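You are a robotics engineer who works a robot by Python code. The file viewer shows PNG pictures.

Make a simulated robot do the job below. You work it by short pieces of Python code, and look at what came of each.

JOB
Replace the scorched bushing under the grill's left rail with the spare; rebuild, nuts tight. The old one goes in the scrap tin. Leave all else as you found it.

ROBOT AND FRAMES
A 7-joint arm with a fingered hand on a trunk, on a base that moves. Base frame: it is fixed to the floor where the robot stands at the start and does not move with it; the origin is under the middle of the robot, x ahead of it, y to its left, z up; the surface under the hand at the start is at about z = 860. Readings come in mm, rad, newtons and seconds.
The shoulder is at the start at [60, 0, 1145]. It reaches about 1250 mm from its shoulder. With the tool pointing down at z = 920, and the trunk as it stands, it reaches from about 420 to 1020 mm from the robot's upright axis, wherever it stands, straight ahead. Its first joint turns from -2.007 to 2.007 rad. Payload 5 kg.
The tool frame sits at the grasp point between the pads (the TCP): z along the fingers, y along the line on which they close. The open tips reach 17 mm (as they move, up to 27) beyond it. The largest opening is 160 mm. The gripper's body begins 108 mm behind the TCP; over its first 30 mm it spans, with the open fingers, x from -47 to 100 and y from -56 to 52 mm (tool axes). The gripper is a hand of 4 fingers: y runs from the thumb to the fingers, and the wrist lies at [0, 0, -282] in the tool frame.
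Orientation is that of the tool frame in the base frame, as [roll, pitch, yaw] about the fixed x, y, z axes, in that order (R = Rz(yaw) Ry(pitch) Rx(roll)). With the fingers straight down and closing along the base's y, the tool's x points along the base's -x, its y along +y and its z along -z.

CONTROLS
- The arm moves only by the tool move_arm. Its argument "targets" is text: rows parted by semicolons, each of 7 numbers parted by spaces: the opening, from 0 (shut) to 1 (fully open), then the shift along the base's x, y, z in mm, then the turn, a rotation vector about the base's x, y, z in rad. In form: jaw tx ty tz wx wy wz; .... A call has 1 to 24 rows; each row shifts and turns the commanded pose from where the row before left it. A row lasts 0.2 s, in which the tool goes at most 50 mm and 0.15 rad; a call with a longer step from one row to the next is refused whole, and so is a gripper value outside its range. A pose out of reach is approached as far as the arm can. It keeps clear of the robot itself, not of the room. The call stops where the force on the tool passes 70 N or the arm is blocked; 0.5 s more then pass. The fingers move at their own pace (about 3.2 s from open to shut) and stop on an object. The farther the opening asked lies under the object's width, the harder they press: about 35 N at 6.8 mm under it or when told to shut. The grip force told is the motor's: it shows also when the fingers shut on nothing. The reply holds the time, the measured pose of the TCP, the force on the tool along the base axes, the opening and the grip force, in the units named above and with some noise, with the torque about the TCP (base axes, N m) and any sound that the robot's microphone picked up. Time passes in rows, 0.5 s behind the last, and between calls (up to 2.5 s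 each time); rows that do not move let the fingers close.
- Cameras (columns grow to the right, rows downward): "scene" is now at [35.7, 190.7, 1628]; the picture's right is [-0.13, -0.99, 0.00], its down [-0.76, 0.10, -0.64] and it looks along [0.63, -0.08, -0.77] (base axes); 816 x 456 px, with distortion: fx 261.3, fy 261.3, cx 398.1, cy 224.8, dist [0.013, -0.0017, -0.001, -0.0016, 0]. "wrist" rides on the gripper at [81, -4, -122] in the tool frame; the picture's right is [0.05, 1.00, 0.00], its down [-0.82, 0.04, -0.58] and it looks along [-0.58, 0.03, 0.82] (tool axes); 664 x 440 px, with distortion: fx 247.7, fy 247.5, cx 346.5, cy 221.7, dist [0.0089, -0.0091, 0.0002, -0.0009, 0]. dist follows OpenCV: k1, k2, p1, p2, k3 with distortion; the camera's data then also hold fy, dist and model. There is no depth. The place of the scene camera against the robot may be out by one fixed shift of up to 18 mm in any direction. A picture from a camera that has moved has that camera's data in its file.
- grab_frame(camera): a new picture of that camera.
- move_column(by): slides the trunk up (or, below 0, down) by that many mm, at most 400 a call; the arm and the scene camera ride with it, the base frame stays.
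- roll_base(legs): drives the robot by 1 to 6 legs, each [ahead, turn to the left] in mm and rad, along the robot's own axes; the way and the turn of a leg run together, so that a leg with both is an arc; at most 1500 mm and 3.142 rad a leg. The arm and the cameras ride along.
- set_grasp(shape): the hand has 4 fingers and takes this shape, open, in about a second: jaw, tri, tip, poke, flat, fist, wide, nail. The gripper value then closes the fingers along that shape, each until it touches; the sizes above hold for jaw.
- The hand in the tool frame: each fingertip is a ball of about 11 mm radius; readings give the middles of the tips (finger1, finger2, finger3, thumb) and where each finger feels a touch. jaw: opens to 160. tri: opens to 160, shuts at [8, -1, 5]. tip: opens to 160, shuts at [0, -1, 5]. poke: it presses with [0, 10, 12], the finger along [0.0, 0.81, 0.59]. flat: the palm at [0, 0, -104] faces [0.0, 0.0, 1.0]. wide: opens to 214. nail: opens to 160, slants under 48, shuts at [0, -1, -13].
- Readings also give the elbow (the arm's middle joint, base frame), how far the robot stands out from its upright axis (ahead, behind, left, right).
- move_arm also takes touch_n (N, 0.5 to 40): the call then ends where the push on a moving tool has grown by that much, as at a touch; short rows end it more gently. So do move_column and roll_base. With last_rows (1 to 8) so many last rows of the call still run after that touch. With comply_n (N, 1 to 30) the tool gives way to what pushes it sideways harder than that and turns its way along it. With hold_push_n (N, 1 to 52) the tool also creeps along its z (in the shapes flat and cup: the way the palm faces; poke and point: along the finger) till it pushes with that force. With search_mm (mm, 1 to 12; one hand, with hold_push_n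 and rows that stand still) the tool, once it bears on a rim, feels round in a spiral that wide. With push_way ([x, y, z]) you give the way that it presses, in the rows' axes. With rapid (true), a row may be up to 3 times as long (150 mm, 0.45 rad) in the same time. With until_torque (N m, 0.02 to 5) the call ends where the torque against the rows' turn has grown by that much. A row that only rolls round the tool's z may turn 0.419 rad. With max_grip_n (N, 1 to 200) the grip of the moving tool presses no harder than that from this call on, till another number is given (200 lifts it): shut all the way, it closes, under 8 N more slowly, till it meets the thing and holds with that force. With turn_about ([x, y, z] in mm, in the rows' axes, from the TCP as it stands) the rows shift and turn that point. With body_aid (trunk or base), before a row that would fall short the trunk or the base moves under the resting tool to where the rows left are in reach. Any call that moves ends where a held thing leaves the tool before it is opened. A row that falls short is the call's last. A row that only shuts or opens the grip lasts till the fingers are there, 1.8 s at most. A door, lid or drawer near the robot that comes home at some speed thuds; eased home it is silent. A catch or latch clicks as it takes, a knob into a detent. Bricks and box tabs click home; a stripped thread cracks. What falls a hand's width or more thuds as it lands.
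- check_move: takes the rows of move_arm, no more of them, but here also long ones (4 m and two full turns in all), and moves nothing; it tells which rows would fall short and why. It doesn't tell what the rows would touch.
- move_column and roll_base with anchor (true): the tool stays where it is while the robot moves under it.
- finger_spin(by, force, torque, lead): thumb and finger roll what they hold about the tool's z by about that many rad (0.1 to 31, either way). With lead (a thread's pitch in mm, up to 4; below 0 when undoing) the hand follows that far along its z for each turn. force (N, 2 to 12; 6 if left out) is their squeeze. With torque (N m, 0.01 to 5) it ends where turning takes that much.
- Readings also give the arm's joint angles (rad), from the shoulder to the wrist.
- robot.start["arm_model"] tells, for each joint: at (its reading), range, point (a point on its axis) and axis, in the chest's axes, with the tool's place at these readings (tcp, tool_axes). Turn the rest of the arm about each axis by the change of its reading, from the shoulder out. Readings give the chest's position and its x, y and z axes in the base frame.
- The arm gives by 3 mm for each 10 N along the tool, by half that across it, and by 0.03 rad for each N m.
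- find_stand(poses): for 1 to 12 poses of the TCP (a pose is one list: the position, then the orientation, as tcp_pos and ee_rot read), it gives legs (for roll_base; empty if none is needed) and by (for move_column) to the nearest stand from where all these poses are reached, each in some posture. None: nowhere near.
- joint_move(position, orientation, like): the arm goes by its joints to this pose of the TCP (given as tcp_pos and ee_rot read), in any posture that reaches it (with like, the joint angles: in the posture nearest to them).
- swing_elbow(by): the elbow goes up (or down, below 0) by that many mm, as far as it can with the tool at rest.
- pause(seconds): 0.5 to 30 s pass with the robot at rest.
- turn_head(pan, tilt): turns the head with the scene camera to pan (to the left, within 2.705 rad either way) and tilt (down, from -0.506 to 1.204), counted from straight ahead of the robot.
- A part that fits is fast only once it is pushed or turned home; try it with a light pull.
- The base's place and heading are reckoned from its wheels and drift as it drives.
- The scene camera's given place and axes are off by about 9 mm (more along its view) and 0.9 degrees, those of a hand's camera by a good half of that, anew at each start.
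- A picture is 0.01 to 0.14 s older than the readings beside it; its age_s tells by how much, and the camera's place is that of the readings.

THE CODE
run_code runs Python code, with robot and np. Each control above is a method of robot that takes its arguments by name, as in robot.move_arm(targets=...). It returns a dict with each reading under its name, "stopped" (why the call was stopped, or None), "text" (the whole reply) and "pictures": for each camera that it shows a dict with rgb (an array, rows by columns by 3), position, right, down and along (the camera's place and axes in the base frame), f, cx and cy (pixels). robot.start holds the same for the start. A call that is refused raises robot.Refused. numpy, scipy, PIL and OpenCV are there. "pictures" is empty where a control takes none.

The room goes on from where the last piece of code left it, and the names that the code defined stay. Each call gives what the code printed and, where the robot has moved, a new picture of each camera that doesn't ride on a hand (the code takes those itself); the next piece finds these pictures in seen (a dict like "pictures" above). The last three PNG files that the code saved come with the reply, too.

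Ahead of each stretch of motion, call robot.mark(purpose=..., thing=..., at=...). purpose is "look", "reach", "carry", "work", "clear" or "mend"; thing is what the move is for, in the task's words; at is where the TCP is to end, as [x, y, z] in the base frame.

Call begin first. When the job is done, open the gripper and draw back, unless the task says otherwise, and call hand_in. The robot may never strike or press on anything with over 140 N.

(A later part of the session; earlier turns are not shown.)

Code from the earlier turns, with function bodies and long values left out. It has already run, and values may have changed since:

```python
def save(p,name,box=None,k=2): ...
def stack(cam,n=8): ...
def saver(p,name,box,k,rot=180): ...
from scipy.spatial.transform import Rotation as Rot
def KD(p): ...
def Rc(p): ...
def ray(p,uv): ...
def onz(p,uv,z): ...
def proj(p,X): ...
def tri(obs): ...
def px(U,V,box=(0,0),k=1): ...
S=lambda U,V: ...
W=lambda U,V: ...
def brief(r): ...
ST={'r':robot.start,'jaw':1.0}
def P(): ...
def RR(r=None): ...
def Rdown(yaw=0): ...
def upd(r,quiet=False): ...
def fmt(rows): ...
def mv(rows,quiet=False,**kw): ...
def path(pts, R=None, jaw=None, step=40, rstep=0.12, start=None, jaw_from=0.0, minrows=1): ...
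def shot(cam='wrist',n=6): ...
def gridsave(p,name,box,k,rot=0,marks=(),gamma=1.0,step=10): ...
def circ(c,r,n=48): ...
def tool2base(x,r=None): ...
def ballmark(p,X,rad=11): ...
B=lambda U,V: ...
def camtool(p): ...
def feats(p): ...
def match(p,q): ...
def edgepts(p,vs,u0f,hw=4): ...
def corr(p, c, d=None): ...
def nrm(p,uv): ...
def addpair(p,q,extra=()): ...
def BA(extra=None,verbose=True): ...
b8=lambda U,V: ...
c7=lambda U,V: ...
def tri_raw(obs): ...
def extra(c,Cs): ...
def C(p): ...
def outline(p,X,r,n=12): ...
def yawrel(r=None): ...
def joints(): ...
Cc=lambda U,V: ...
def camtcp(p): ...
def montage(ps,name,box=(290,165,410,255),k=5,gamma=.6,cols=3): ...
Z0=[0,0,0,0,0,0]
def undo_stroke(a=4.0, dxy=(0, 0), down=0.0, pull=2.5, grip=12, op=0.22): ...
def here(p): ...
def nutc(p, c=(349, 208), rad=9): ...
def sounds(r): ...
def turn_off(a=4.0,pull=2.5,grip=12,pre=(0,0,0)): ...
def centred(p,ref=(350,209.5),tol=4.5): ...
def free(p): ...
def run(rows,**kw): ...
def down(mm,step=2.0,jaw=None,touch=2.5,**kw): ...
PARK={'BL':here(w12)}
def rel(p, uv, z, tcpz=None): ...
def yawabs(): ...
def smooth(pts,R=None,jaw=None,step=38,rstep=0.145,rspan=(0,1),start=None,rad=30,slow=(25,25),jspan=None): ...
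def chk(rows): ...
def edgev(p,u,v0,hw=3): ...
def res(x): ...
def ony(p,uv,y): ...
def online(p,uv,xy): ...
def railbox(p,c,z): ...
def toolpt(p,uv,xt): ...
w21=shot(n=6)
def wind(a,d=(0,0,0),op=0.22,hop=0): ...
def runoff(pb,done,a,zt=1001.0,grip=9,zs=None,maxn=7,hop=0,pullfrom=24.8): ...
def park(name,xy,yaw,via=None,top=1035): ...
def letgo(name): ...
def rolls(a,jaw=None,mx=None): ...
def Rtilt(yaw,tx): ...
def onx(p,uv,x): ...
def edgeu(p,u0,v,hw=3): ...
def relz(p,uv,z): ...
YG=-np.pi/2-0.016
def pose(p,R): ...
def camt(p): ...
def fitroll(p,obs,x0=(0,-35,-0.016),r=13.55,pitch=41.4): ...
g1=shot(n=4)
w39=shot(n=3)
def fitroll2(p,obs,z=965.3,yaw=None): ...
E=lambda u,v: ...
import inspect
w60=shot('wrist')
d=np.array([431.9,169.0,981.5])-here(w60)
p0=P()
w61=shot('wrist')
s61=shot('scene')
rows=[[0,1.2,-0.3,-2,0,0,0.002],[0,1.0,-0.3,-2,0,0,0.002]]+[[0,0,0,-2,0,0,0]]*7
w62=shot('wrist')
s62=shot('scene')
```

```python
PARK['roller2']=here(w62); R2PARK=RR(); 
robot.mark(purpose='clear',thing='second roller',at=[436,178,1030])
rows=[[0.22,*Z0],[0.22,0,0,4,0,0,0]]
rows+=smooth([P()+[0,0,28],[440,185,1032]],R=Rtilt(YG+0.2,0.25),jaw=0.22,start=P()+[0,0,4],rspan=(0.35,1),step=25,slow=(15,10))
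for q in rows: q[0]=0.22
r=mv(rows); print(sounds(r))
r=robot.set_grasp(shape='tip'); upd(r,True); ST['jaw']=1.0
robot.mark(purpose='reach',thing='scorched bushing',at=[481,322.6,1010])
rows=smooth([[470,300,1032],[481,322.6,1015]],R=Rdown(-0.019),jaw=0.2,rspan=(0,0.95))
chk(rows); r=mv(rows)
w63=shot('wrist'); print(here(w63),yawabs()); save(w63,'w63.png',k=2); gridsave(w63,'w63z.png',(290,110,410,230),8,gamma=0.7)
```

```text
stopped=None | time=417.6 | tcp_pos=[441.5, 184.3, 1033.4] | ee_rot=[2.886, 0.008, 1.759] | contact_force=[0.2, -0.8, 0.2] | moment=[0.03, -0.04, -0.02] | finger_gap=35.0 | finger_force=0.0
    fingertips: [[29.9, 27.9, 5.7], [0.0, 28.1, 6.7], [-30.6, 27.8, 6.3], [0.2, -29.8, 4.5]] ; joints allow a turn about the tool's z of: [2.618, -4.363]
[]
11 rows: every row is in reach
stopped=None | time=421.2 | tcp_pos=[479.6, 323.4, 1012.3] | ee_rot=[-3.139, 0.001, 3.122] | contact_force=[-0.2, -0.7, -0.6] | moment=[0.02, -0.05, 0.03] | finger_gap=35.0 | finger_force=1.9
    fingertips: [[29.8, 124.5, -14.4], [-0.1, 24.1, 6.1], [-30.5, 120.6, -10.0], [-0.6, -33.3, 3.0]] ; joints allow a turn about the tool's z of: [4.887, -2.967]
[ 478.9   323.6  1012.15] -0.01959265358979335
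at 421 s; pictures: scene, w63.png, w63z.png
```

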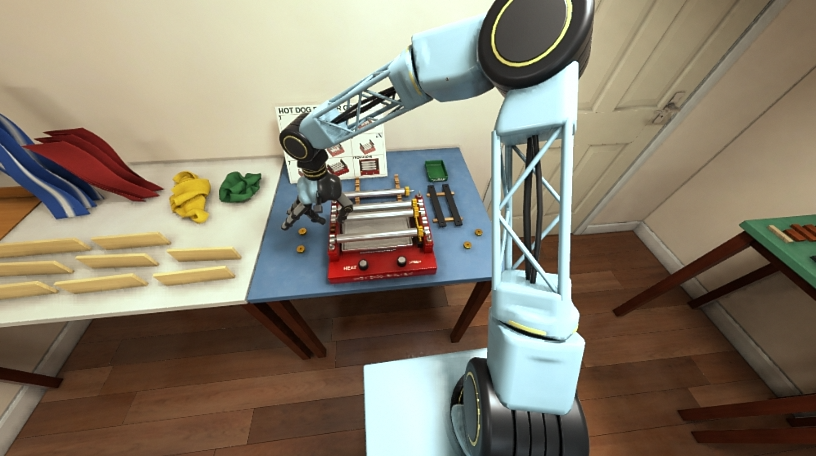

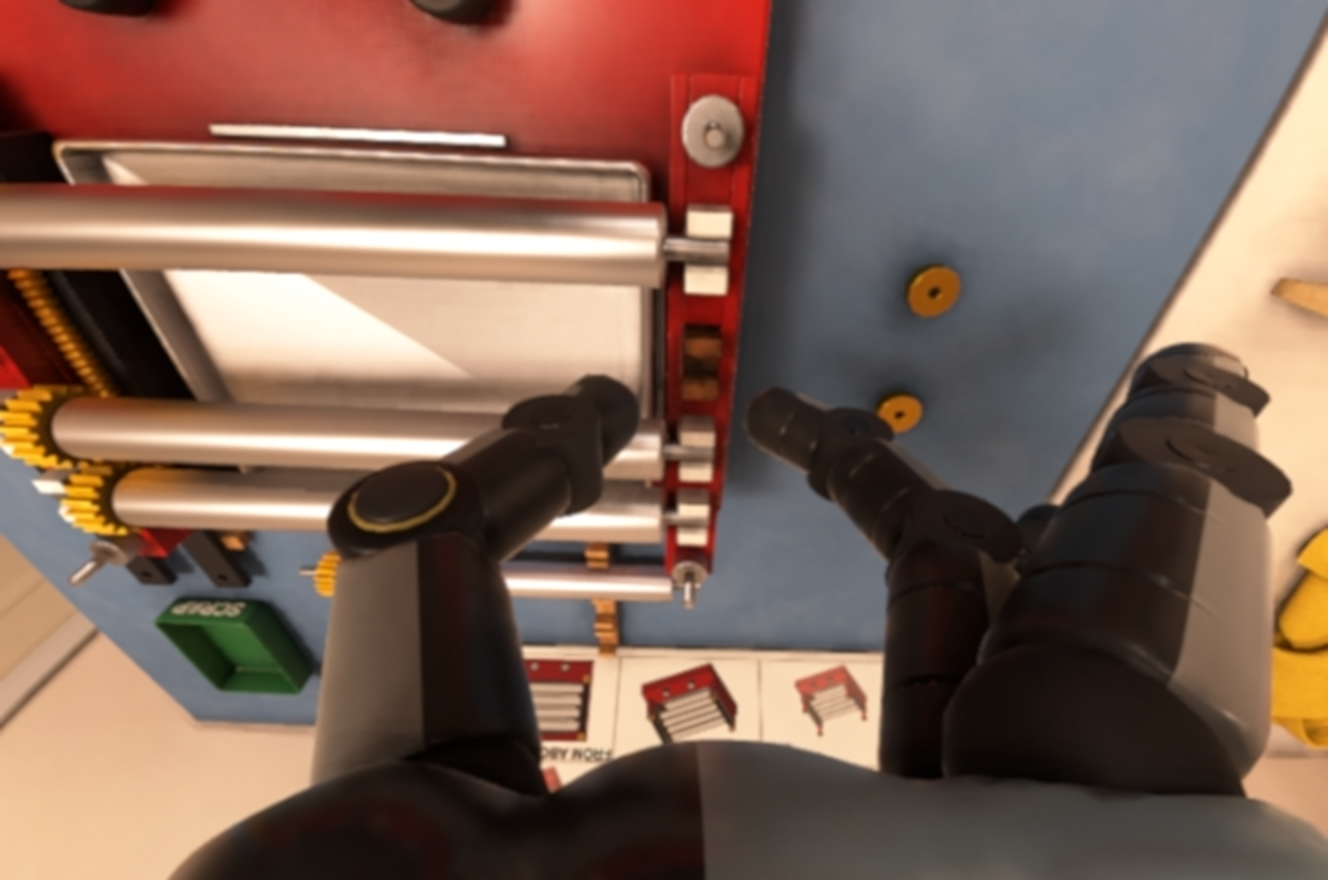

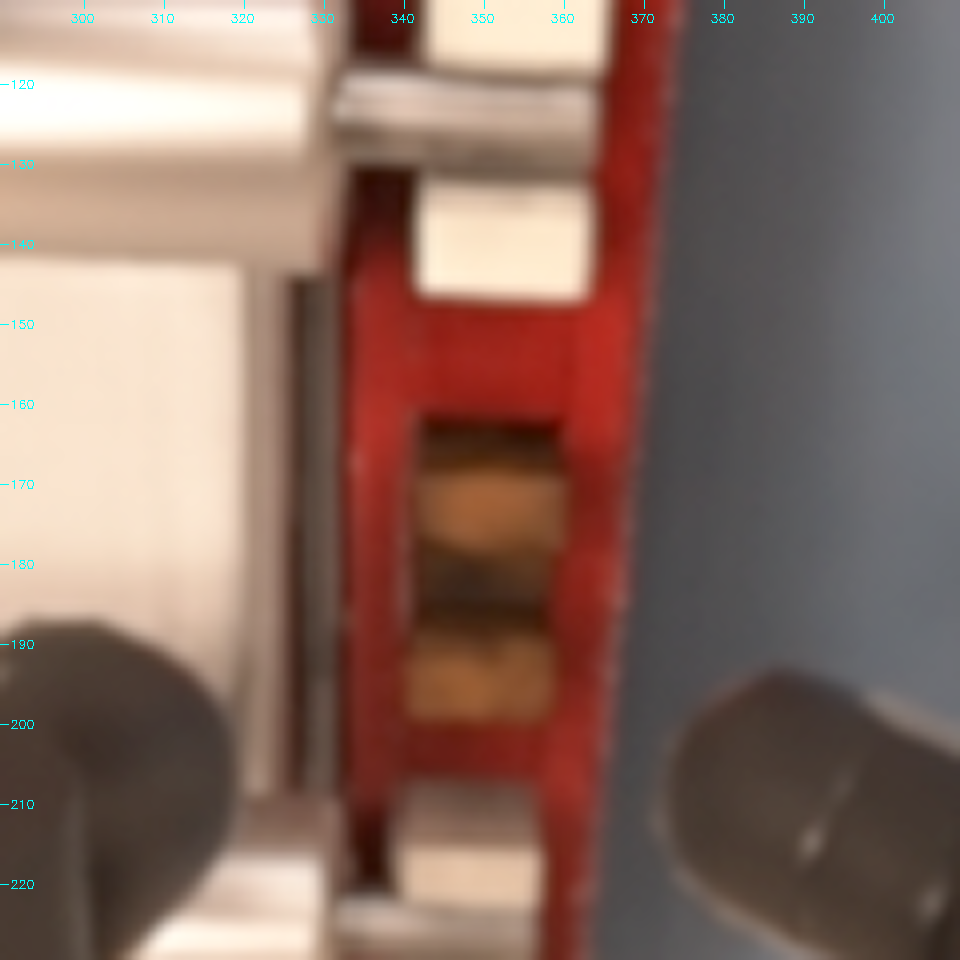

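```python
p=w63
for z in (967,969,971):
    c=[rel(p,uv,z) for uv in [(341.5,168),(360.3,168.7),(340,199.5),(358.6,200)]]
    print(z,np.round(c,1).tolist(),np.mean(c,0).round(1))
for z in (953,955,957): print('base front',z,rel(p,(351,162),z).round(1),' nb3 base',rel(p,(348,207.3),z).round(1))
for z in (967,969,971): print('nb3 top front',z,rel(p,(348,215.8),z).round(1),'nb1 back',rel(p,(352.5,147),z).round(1))
print('wall edges',[rel(p,uv,955).round(1) for uv in [(332.7,160),(369.5,160),(332.3,200),(365,200)]])
r=robot.grab_frame(camera='wrist'); print(r['text'][:500])
for k in ['fingertips']: print(r.get(k))
gridsave(w63,'w63z.png',(320,20,400,130),8,gamma=0.8)
```

```text
967 [[-10.2, -6.3, -45.1], [-10.1, 7.7, -45.1], [16.8, -7.1, -45.1], [16.7, 7.9, -45.1]] [  3.3   0.6 -45.1]
969 [[-11.1, -6.3, -43.1], [-11.0, 7.5, -43.1], [15.6, -7.0, -43.1], [15.6, 7.8, -43.1]] [  2.3   0.5 -43.1]
971 [[-11.9, -6.2, -41.1], [-11.8, 7.4, -41.1], [14.5, -7.0, -41.1], [14.4, 7.7, -41.1]] [  1.3   0.5 -41.1]
base front 953 [ -9.5   0.8 -59.1]  nb3 base [ 32.7  -0.2 -59.1]
base front 955 [-10.3   0.8 -57.1]  nb3 base [ 31.5  -0.2 -57.1]
base front 957 [-11.1   0.8 -55.1]  nb3 base [ 30.2  -0.2 -55.1]
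nb3 top front 967 [ 32.4  -0.1 -45.1] nb1 back [-26.2   1.2 -45.1]
nb3 top front 969 [ 31.   -0.1 -43.1] nb1 back [-26.8   1.1 -43.1]
nb3 top front 971 [ 29.7  -0.2 -41.1] nb1 back [-27.5   1.1 -41.1]
wall edges [array([-11.4, -13.5, -57.1]), array([-12.4,  15.1, -57.1]), array([ 24.5, -14. , -57.1]), array([ 23.6,  14.2, -57.1])]
taken
None
at 421 s; pictures: w63z.png
```

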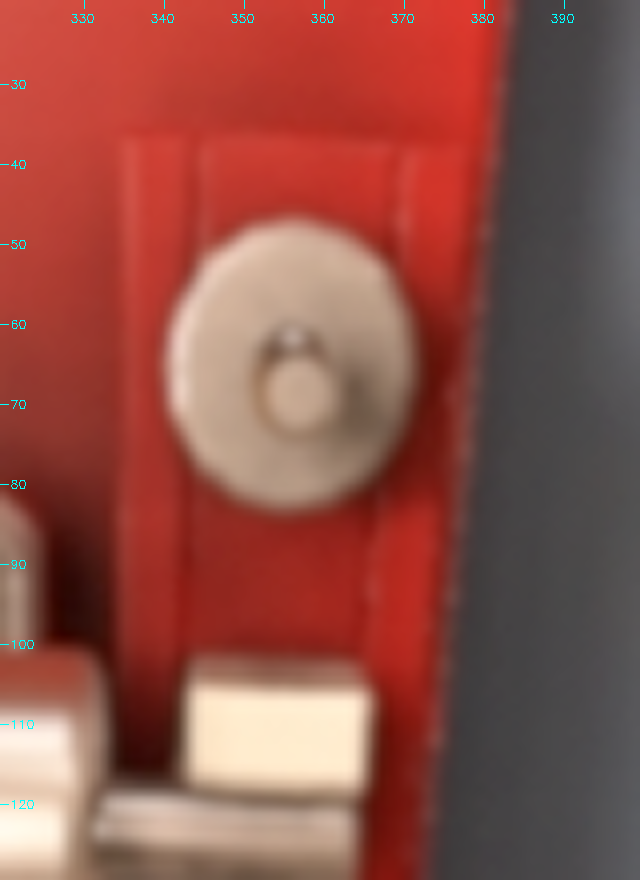

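```python
print(toolpt(w63,(372.5,209),0),toolpt(w63,(319,205),0),'nail',toolpt(w63,(386,193),6.5),toolpt(w63,(301,187.5),6.5))
BUSH=here(w63)+np.array([2.3,0.5,0]); BUSH[2]=969; print(BUSH)
robot.mark(purpose='reach',thing='scorched bushing',at=[481.2,324.8,975.5])
rows=[[0.17,1.2,0.6,-9,0,0,0],[0.16,1.1,0.6,-11,0,0,0],[0.16,0,0,-8,0,0,0],[0.16,0,0,-5,0,0,0],[0.16,0,0,-3,0,0,0]]
r=mv(rows,touch_n=3)
w64=shot('wrist'); print(here(w64),yawabs()); gridsave(w64,'w64z.png',(290,150,410,270),8,gamma=0.7)
```

```text
[ 0. 15.  6.] [  0. -20.   8.] nail [ 6. 24. 16.] [  6. -32.  18.]
[481.2 324.1 969. ]
stopped=None | time=423.1 | tcp_pos=[482.2, 324.1, 976.3] | ee_rot=[3.141, 0.001, 3.119] | contact_force=[-0.1, -0.6, 0.0] | moment=[-0.04, 0.0, 0.0] | finger_gap=25.4 | finger_force=0.1
    fingertips: [[30.0, 124.5, -14.7], [-0.4, 22.9, 6.2], [-29.8, 124.5, -14.6], [0.3, -24.9, 4.7]] ; joints allow a turn about the tool's z of: [4.887, -2.967]
[482.   323.8  976.55] -0.022592653589793024
at 423 s; pictures: scene, w64z.png
```

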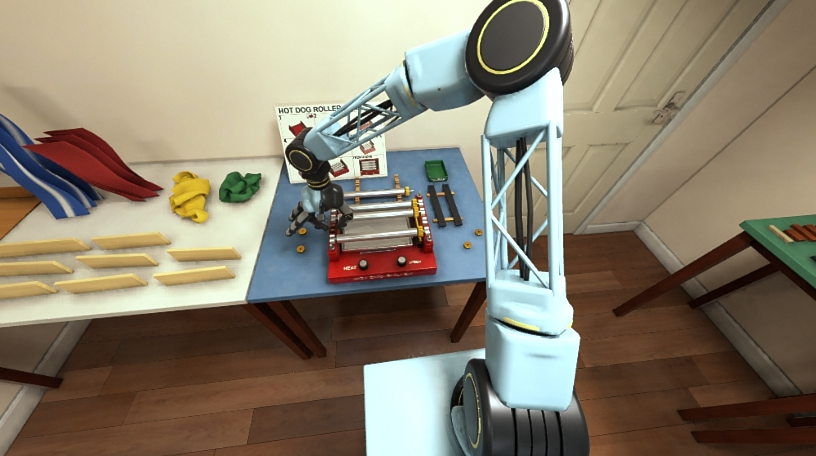

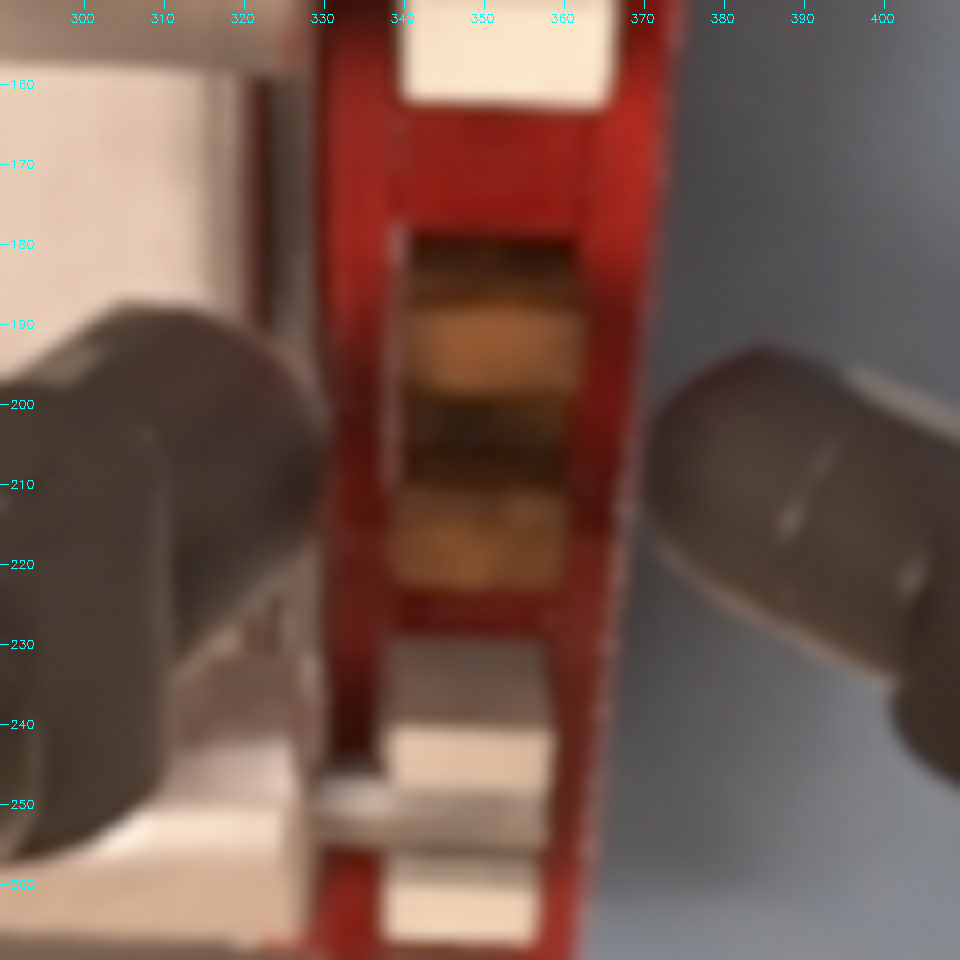

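```python
p=w64
for z in (965,967,969,971):
    c=[rel(p,uv,z) for uv in [(340.6,187.0),(362.3,187.8),(338.3,222.8),(359.7,223.5)]]
    print(z,np.round(c,1).tolist(),np.mean(c,0).round(1),(here(p)+np.mean(c,0)).round(1))
for z in (953,955,957): print('base front',z,rel(p,(351,179),z).round(1),' nb3 base',rel(p,(348,229.3),z).round(1))
for z in (967,969,971): print('nb3 top front',z,rel(p,(348,240.5),z).round(1),'nb1 back',rel(p,(352.5,162.5),z).round(1))
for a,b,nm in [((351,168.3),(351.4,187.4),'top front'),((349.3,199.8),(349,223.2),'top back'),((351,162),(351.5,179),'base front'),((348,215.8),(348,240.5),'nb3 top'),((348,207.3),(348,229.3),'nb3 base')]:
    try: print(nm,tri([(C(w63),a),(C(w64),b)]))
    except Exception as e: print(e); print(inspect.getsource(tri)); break
```

```text
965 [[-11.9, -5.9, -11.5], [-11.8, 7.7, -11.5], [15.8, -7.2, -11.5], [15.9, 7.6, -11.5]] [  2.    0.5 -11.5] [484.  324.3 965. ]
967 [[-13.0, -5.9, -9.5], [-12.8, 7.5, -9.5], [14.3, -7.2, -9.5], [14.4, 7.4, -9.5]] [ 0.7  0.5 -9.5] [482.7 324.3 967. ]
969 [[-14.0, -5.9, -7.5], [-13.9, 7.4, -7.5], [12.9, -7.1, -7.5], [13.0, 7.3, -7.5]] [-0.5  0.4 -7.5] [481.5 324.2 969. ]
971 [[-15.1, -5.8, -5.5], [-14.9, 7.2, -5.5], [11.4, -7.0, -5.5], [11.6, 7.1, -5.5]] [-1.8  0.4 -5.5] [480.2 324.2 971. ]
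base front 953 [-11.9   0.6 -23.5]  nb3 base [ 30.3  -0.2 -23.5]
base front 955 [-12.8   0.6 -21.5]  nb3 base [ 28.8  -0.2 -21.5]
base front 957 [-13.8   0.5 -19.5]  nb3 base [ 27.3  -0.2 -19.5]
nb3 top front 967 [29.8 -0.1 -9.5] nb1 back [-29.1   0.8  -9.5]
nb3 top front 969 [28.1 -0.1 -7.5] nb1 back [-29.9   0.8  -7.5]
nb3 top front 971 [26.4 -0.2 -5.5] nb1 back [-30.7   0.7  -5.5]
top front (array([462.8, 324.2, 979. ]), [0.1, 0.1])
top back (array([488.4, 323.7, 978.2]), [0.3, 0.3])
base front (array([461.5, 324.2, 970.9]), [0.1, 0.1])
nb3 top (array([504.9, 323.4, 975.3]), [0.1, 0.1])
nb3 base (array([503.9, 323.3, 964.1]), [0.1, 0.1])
at 423 s; pictures: none, as the robot has not moved
```

```python
robot.mark(purpose='work',thing='scorched bushing (pull it out of its pocket)',at=[481.5,324.5,1000])
r=mv([[0.16,-0.4,0.3,-1.2,0,0,0],[0,*Z0],[0,*Z0]],max_grip_n=14)
w65=shot('wrist'); print(here(w65),yawabs()); gridsave(w65,'w65z.png',(290,150,410,270),8,gamma=0.7)
```

```text
stopped=None | time=424.8 | tcp_pos=[480.9, 325.4, 976.2] | ee_rot=[3.14, 0.003, 3.119] | contact_force=[-0.3, 1.3, 1.7] | moment=[0.08, -0.01, 0.03] | finger_gap=10.0 | finger_force=14.3
    mean force: [-0.43, 0.64, 1.36] ; fingertips: [[30.2, 116.1, -7.0], [0.3, 13.8, 6.6], [-30.3, 115.9, -8.5], [0.2, -15.7, 2.6]] ; touch: [-, [-3.6, 9.2, 10.0], -, [-1.8, -6.1, 4.1]] ; joints allow a turn about the tool's z of: [4.887, -2.967]
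[481.   325.35 975.85] -0.022592653589793028
at 425 s; pictures: scene, w65z.png
```

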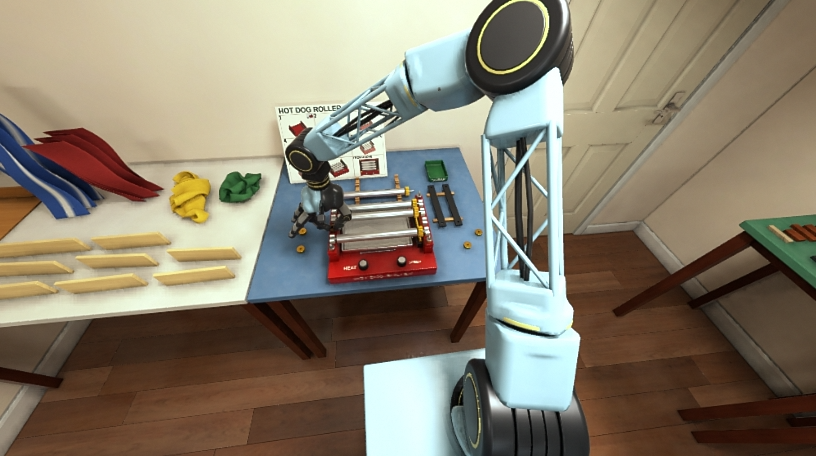

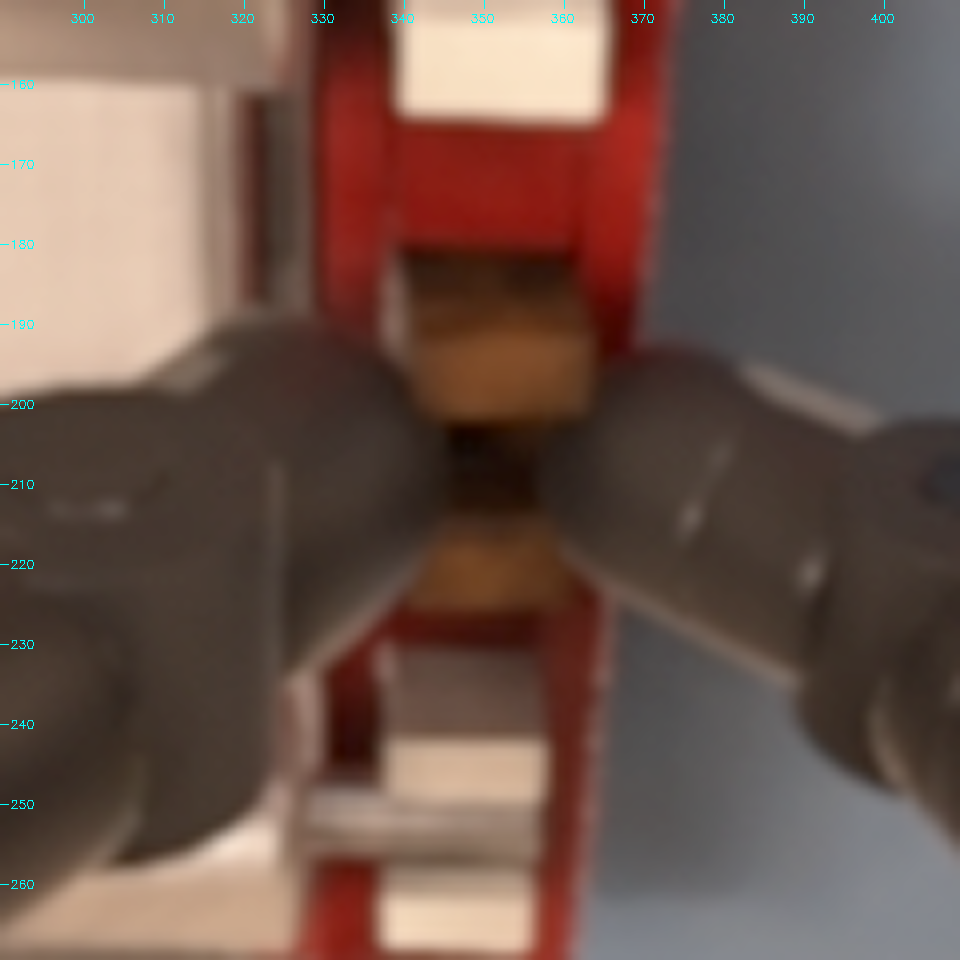

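```python
GB=here(w65)
r=mv([[0,0,0,2,0,0,0],[0,0,0,3,0,0,0],[0,0,0,4,0,0,0],[0,0,0,5,0,0,0],[0,0,0,6,0,0,0],[0,0,0,7,0,0,0]],touch_n=8)
print(sounds(r))
w66=shot('wrist'); print(here(w66),yawabs()); gridsave(w66,'w66z.png',(290,130,410,250),8,gamma=0.7)
s66=shot('scene'); save(s66,'s66.png',box=(280,150,500,280),k=6)
```

```text
stopped=None | time=426.5 | tcp_pos=[479.4, 325.1, 1003.7] | ee_rot=[3.141, 0.003, 3.119] | contact_force=[-0.2, 0.1, -0.1] | moment=[0.03, -0.01, 0.05] | finger_gap=8.9 | finger_force=6.4
    fingertips: [[29.9, 95.2, 4.6], [0.3, 13.8, 6.6], [-29.8, 93.7, 4.9], [-0.1, -17.1, 3.5]] ; touch: [-, [-2.4, 6.8, 5.7], -, [-2.3, -6.6, 4.6]] ; joints allow a turn about the tool's z of: [4.887, -2.967]
[]
[ 479.65  324.85 1003.85] -0.022592653589793024
at 427 s; pictures: scene, w66z.png, s66.png
```

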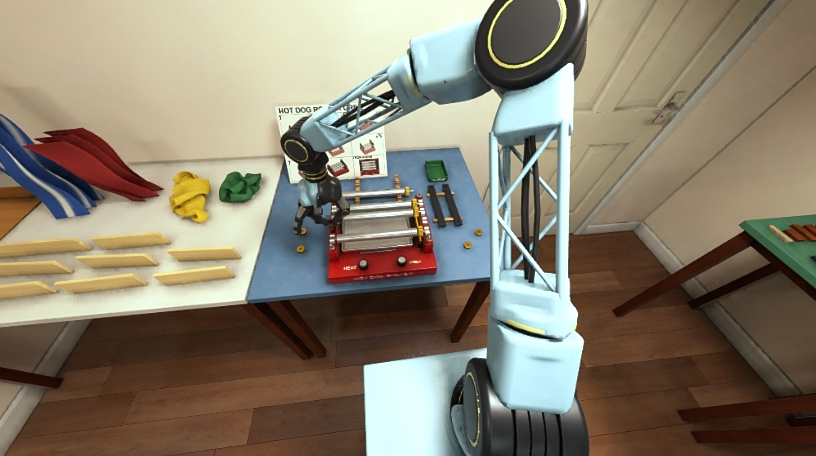

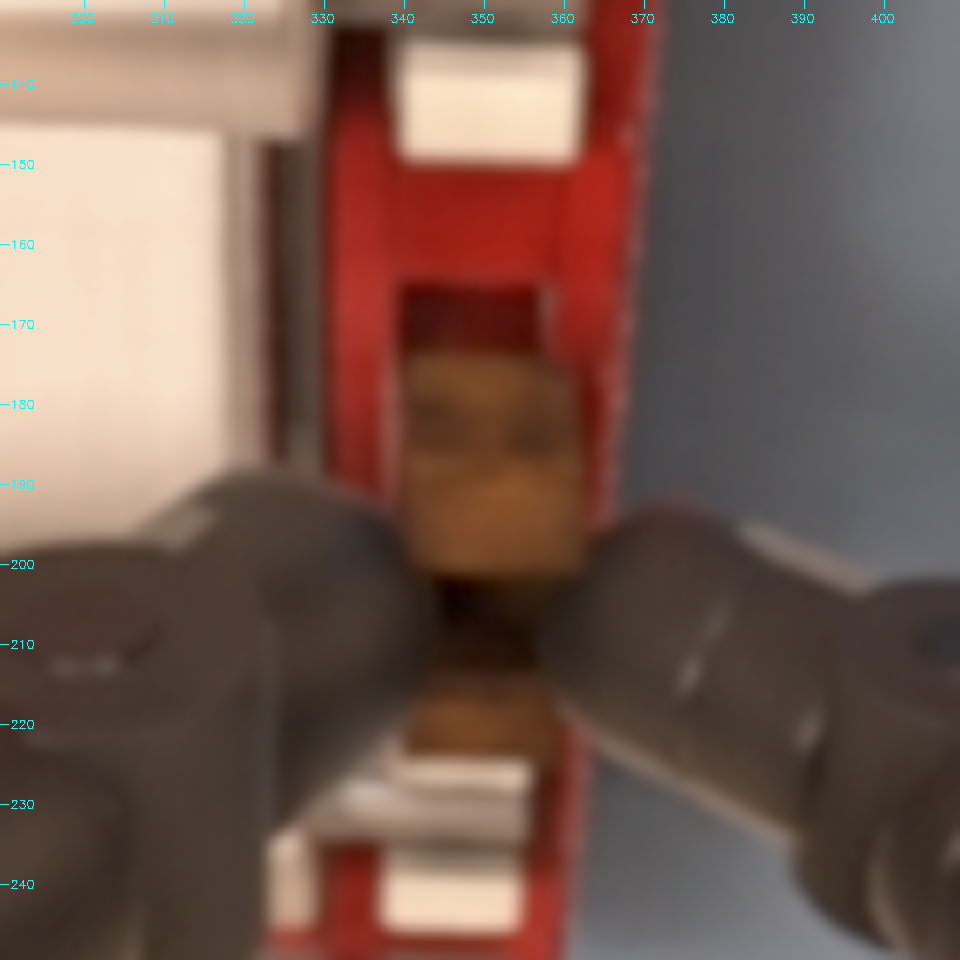

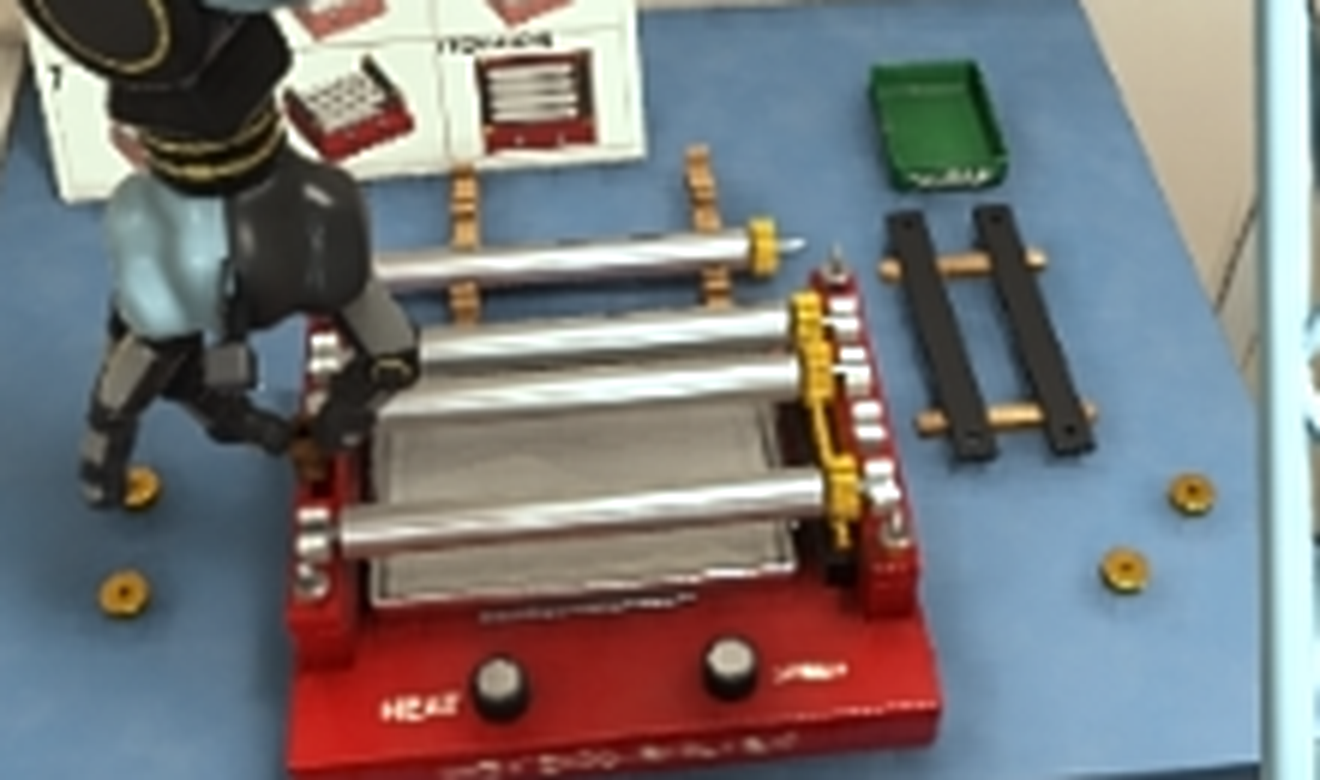

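```python
gridsave(w63,'a.png',(70,290,170,355),10,gamma=0.6)
gridsave(w39,'b.png',(0,0,664,440),2,step=50)
gridsave(w21,'c.png',(0,0,664,440),2,step=50)
print(here(w39),here(w21))
```

```text
[710.55 169.15 922.45] [629.15 -60.8  919.4 ]
at 427 s; pictures: a.png, b.png, c.png
```

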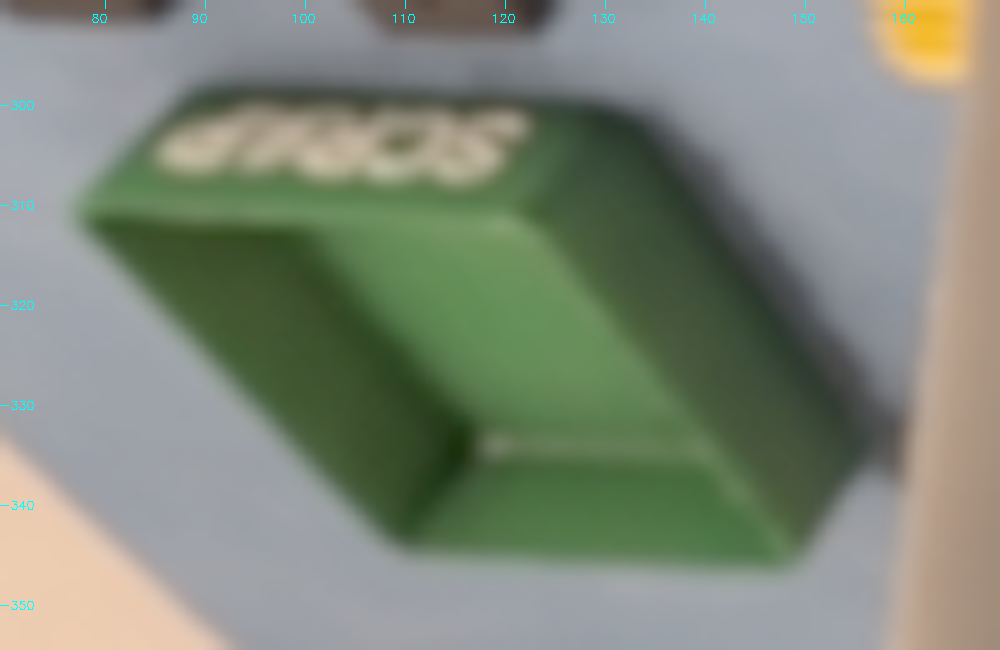

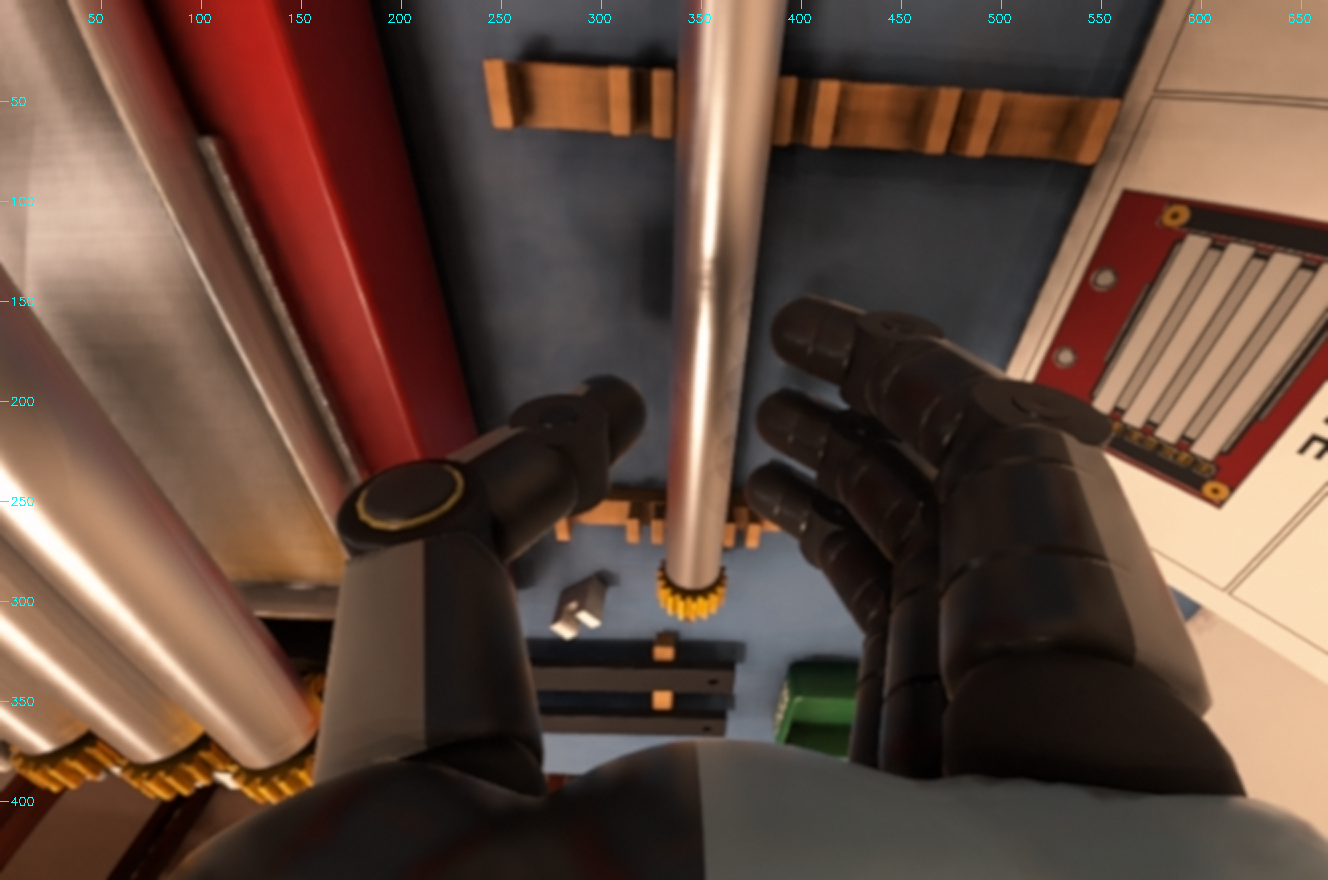

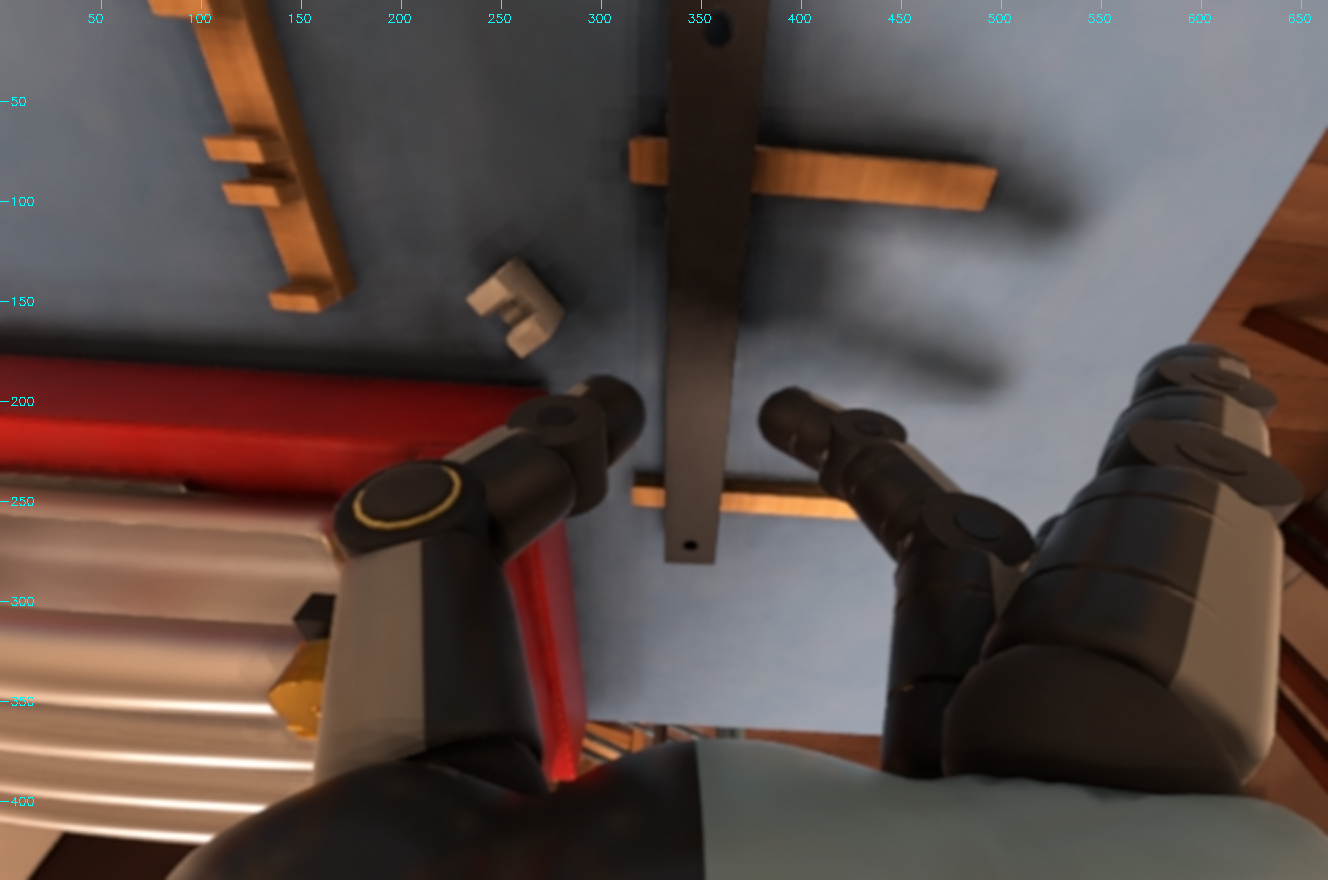

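```python
q=C(w63)
for uv in [(89,298.3),(132,300),(156.5,334)]: print('foot',onz(q,uv,860).round(0))
for z in (882,886,890):
    c=[onz(q,uv,z) for uv in [(77,310.8),(122,311.5),(149,346.3),(109.5,344.3)]]; print(z,np.round(c).tolist(),np.mean(c,0).round(0))
rows=smooth([[520,290,1040],[680,60,1035],[790,-60,985],[822,-98,945]],R=Rdown(-1.9),rspan=(0.05,0.95),step=42,rad=80)
chk(rows)
```

```text
foot [ 779. -136.  860.]
foot [780. -58. 860.]
foot [891. -60. 860.]
882 [[786.0, -142.0, 882.0], [783.0, -62.0, 882.0], [899.0, -64.0, 882.0], [896.0, -143.0, 882.0]] [ 841. -103.  882.]
886 [[780.0, -135.0, 886.0], [777.0, -56.0, 886.0], [891.0, -58.0, 886.0], [888.0, -136.0, 886.0]] [834. -96. 886.]
890 [[773.0, -128.0, 890.0], [771.0, -50.0, 890.0], [883.0, -52.0, 890.0], [881.0, -128.0, 890.0]] [827. -90. 890.]
16 rows: every row is in reach
at 427 s; pictures: scene
```

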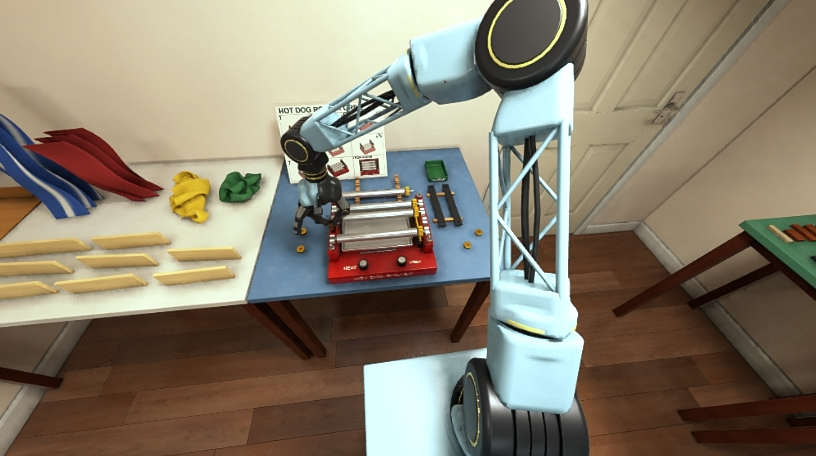

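```python
print('table back',onz(C(w63),(97,360),860).round(0),onz(C(w63),(155,362),860).round(0))
robot.mark(purpose='carry',thing='scorched bushing (to the scrap tin)',at=[825,-101,894])
rows=smooth([[490,316,1042],[660,80,1040],[795,-70,990],[825,-101,935]],R=-2.5,rspan=(0.03,0.97),step=42,rad=80)
if chk(rows): r=run(rows); print(sounds(r))
w67=shot('wrist'); print(here(w67),yawabs()); gridsave(w67,'w67.png',(0,0,664,440),2,step=50)
```

```text
table back [1014. -252.  860.] [1014. -114.  860.]
20 rows: every row is in reach
stopped=None | time=431.0 | tcp_pos=[828.9, -100.9, 934.0] | ee_rot=[3.139, 0.001, 0.643] | contact_force=[1.2, 0.1, -0.1] | moment=[-0.02, -0.02, 0.02] | finger_gap=9.5 | finger_force=13.8
    fingertips: [[29.2, 95.3, 4.4], [0.3, 13.8, 6.6], [-29.8, 93.7, 4.9], [0.0, -16.0, 3.1]] ; touch: [-, [-2.3, 6.9, 6.1], -, [-1.6, -6.3, 4.4]] ; joints allow a turn about the tool's z of: [2.269, -4.189]
[]
[827.45 -99.85 934.2 ] -2.4985926535897933
at 431 s; pictures: scene, w67.png
```

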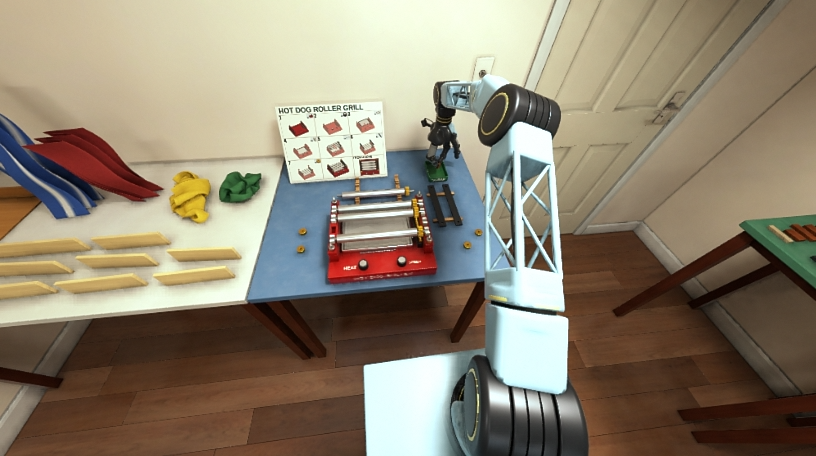

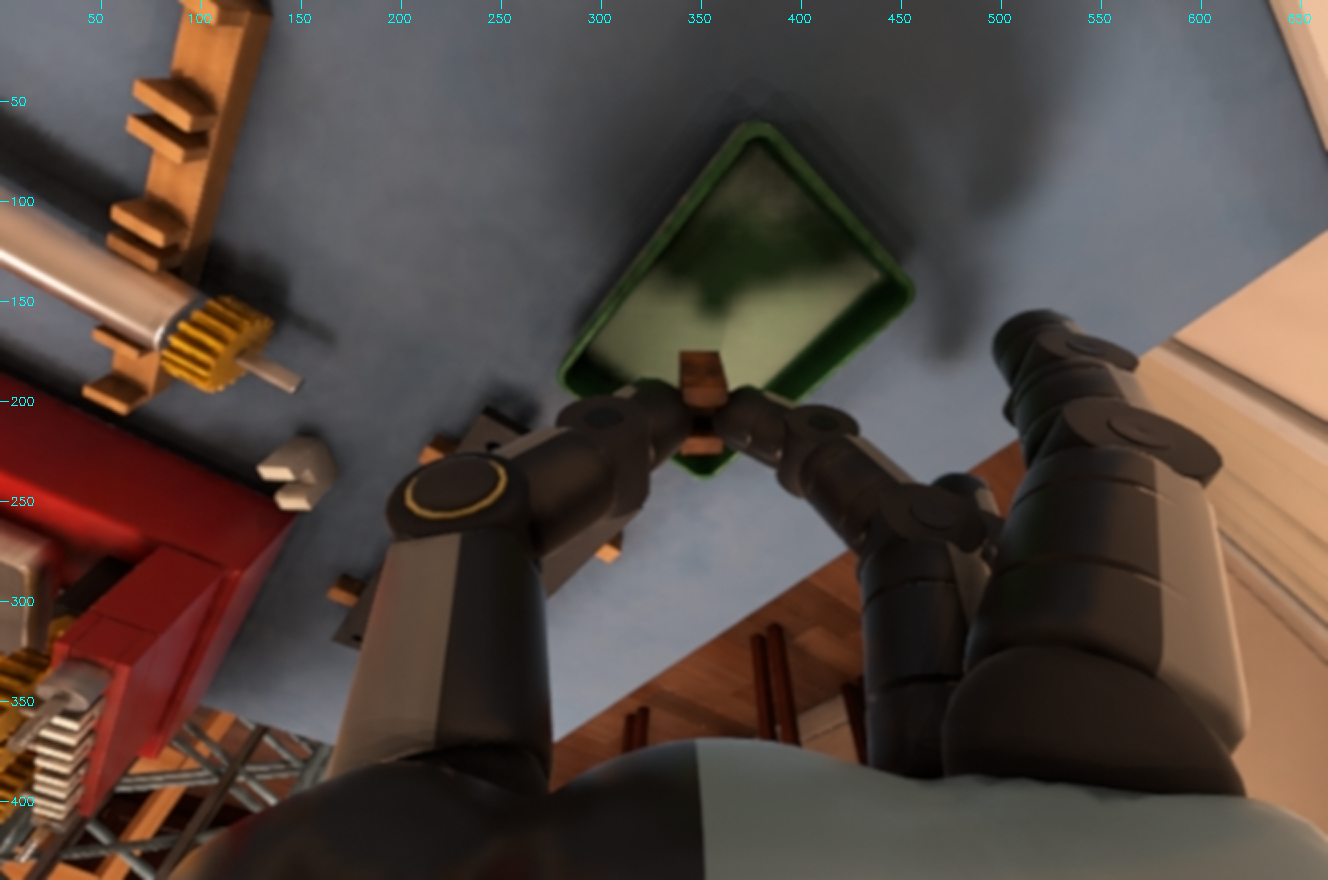

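```python
print([ (here(w67)+rel(w67,uv,886)).round(0) for uv in [(378,57),(460,145),(352,240),(277,189)]])
r=mv([[0,0,0,-12,0,0,0],[0,0,0,-14,0,0,0],[0,0,0,-8,0,0,0]])
r=down(12,step=2,touch=1.5); print(sounds(r))
w68=shot('wrist'); print(here(w68)); gridsave(w68,'w68.png',(230,80,500,280),4,gamma=0.7,step=20)
```

```text
[array([899., -62., 886.]), array([ 898., -143.,  886.]), array([ 782., -141.,  886.]), array([784., -61., 886.])]
stopped=None | time=432.0 | tcp_pos=[825.1, -101.7, 900.3] | ee_rot=[3.139, 0.001, 0.645] | contact_force=[0.9, 0.7, -1.3] | moment=[0.02, 0.03, 0.01] | finger_gap=9.5 | finger_force=13.9
    fingertips: [[29.2, 95.3, 4.4], [0.3, 13.8, 6.6], [-29.8, 93.7, 4.9], [0.0, -16.0, 3.1]] ; touch: [-, [-1.3, 7.2, 5.9], -, [-2.1, -7.2, 4.0]] ; joints allow a turn about the tool's z of: [2.443, -4.189]
stopped=stopped in row 6: the force on the tool changed by as much as was asked; the commanded pose now lies on the row's line, as far along as the tool got | time=433.7 | tcp_pos=[826.0, -100.2, 893.2] | ee_rot=[3.138, 0.001, 0.645] | contact_force=[-0.1, 0.0, 1.1] | moment=[0.01, -0.02, -0.01] | finger_gap=9.5 | finger_force=13.4
    fingertips: [[29.2, 95.3, 4.4], [0.3, 13.8, 6.6], [-29.8, 93.7, 4.9], [0.0, -16.0, 3.1]] ; touch: [-, [-1.3, 7.6, 5.3], -, [-1.8, -7.5, 4.3]] ; joints allow a turn about the tool's z of: [2.443, -4.189]
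[]
[ 825.9  -100.25  893.  ]
at 434 s; pictures: scene, w68.png
```

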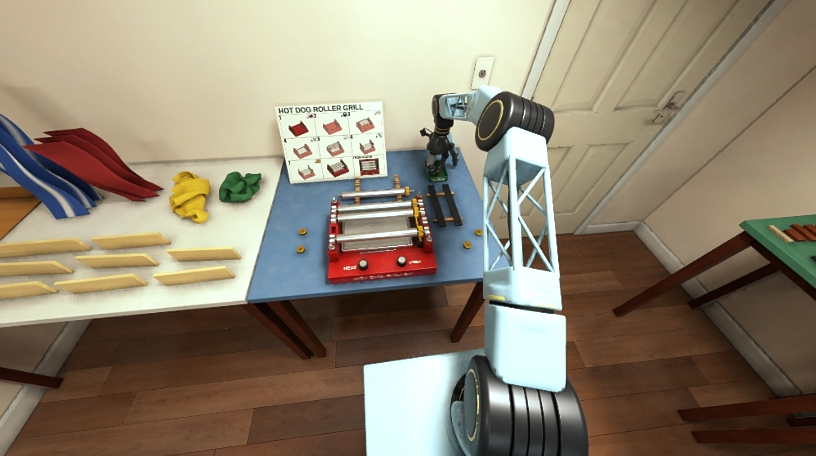

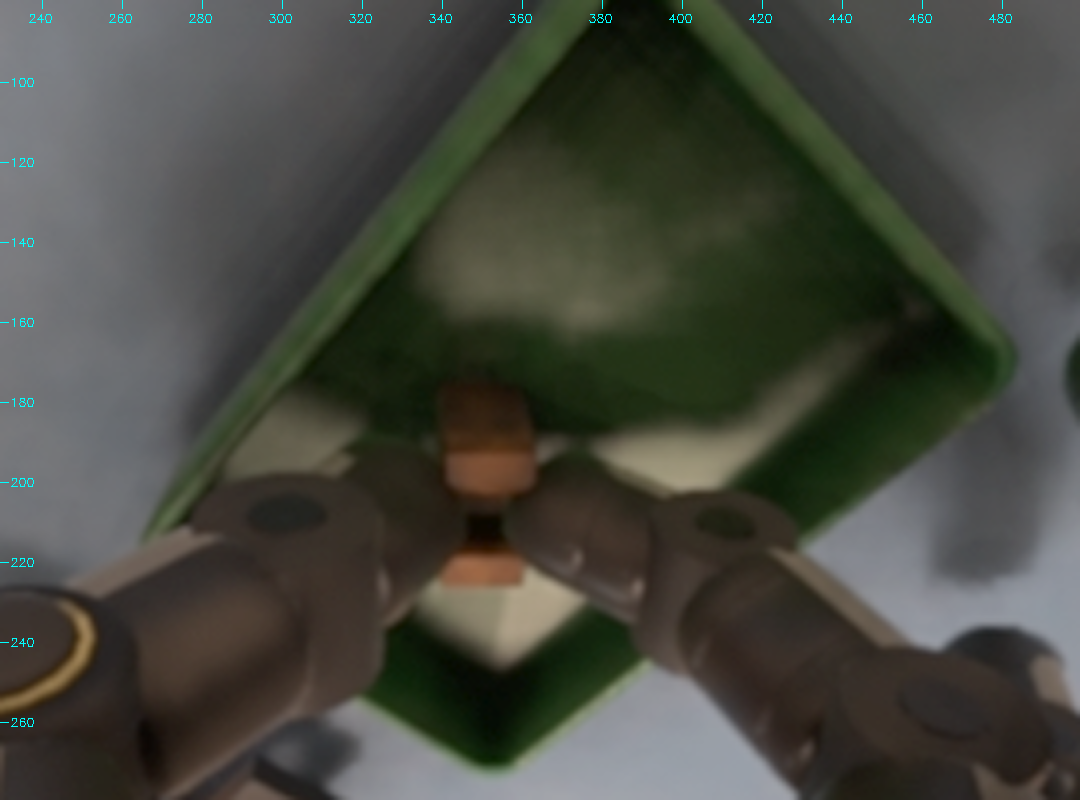

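```python
gridsave(w67,'a.png',(110,205,190,275),12,gamma=0.8)
gridsave(w68,'b.png',(0,180,220,440),4,gamma=0.7,step=20)
q=C(w67)
for nm,uv,z in [('base top corner',(146,257),905),('wall foot outer',(110,286),905),('wall foot inner',(81,271),905),('wall top outer',(60,337),955),('wall top inner',(27,325),955)]: print(nm,onz(q,uv,z).round(0))
gridsave(w21,'c.png',(220,115,300,190),12,gamma=0.7)
```

```text
base top corner [663.  -5. 905.]
wall foot outer [599.  11. 905.]
wall foot inner [605.  36. 905.]
wall top outer [594.  13. 955.]
wall top inner [596.  36. 955.]
at 434 s; pictures: a.png, b.png, c.png
```

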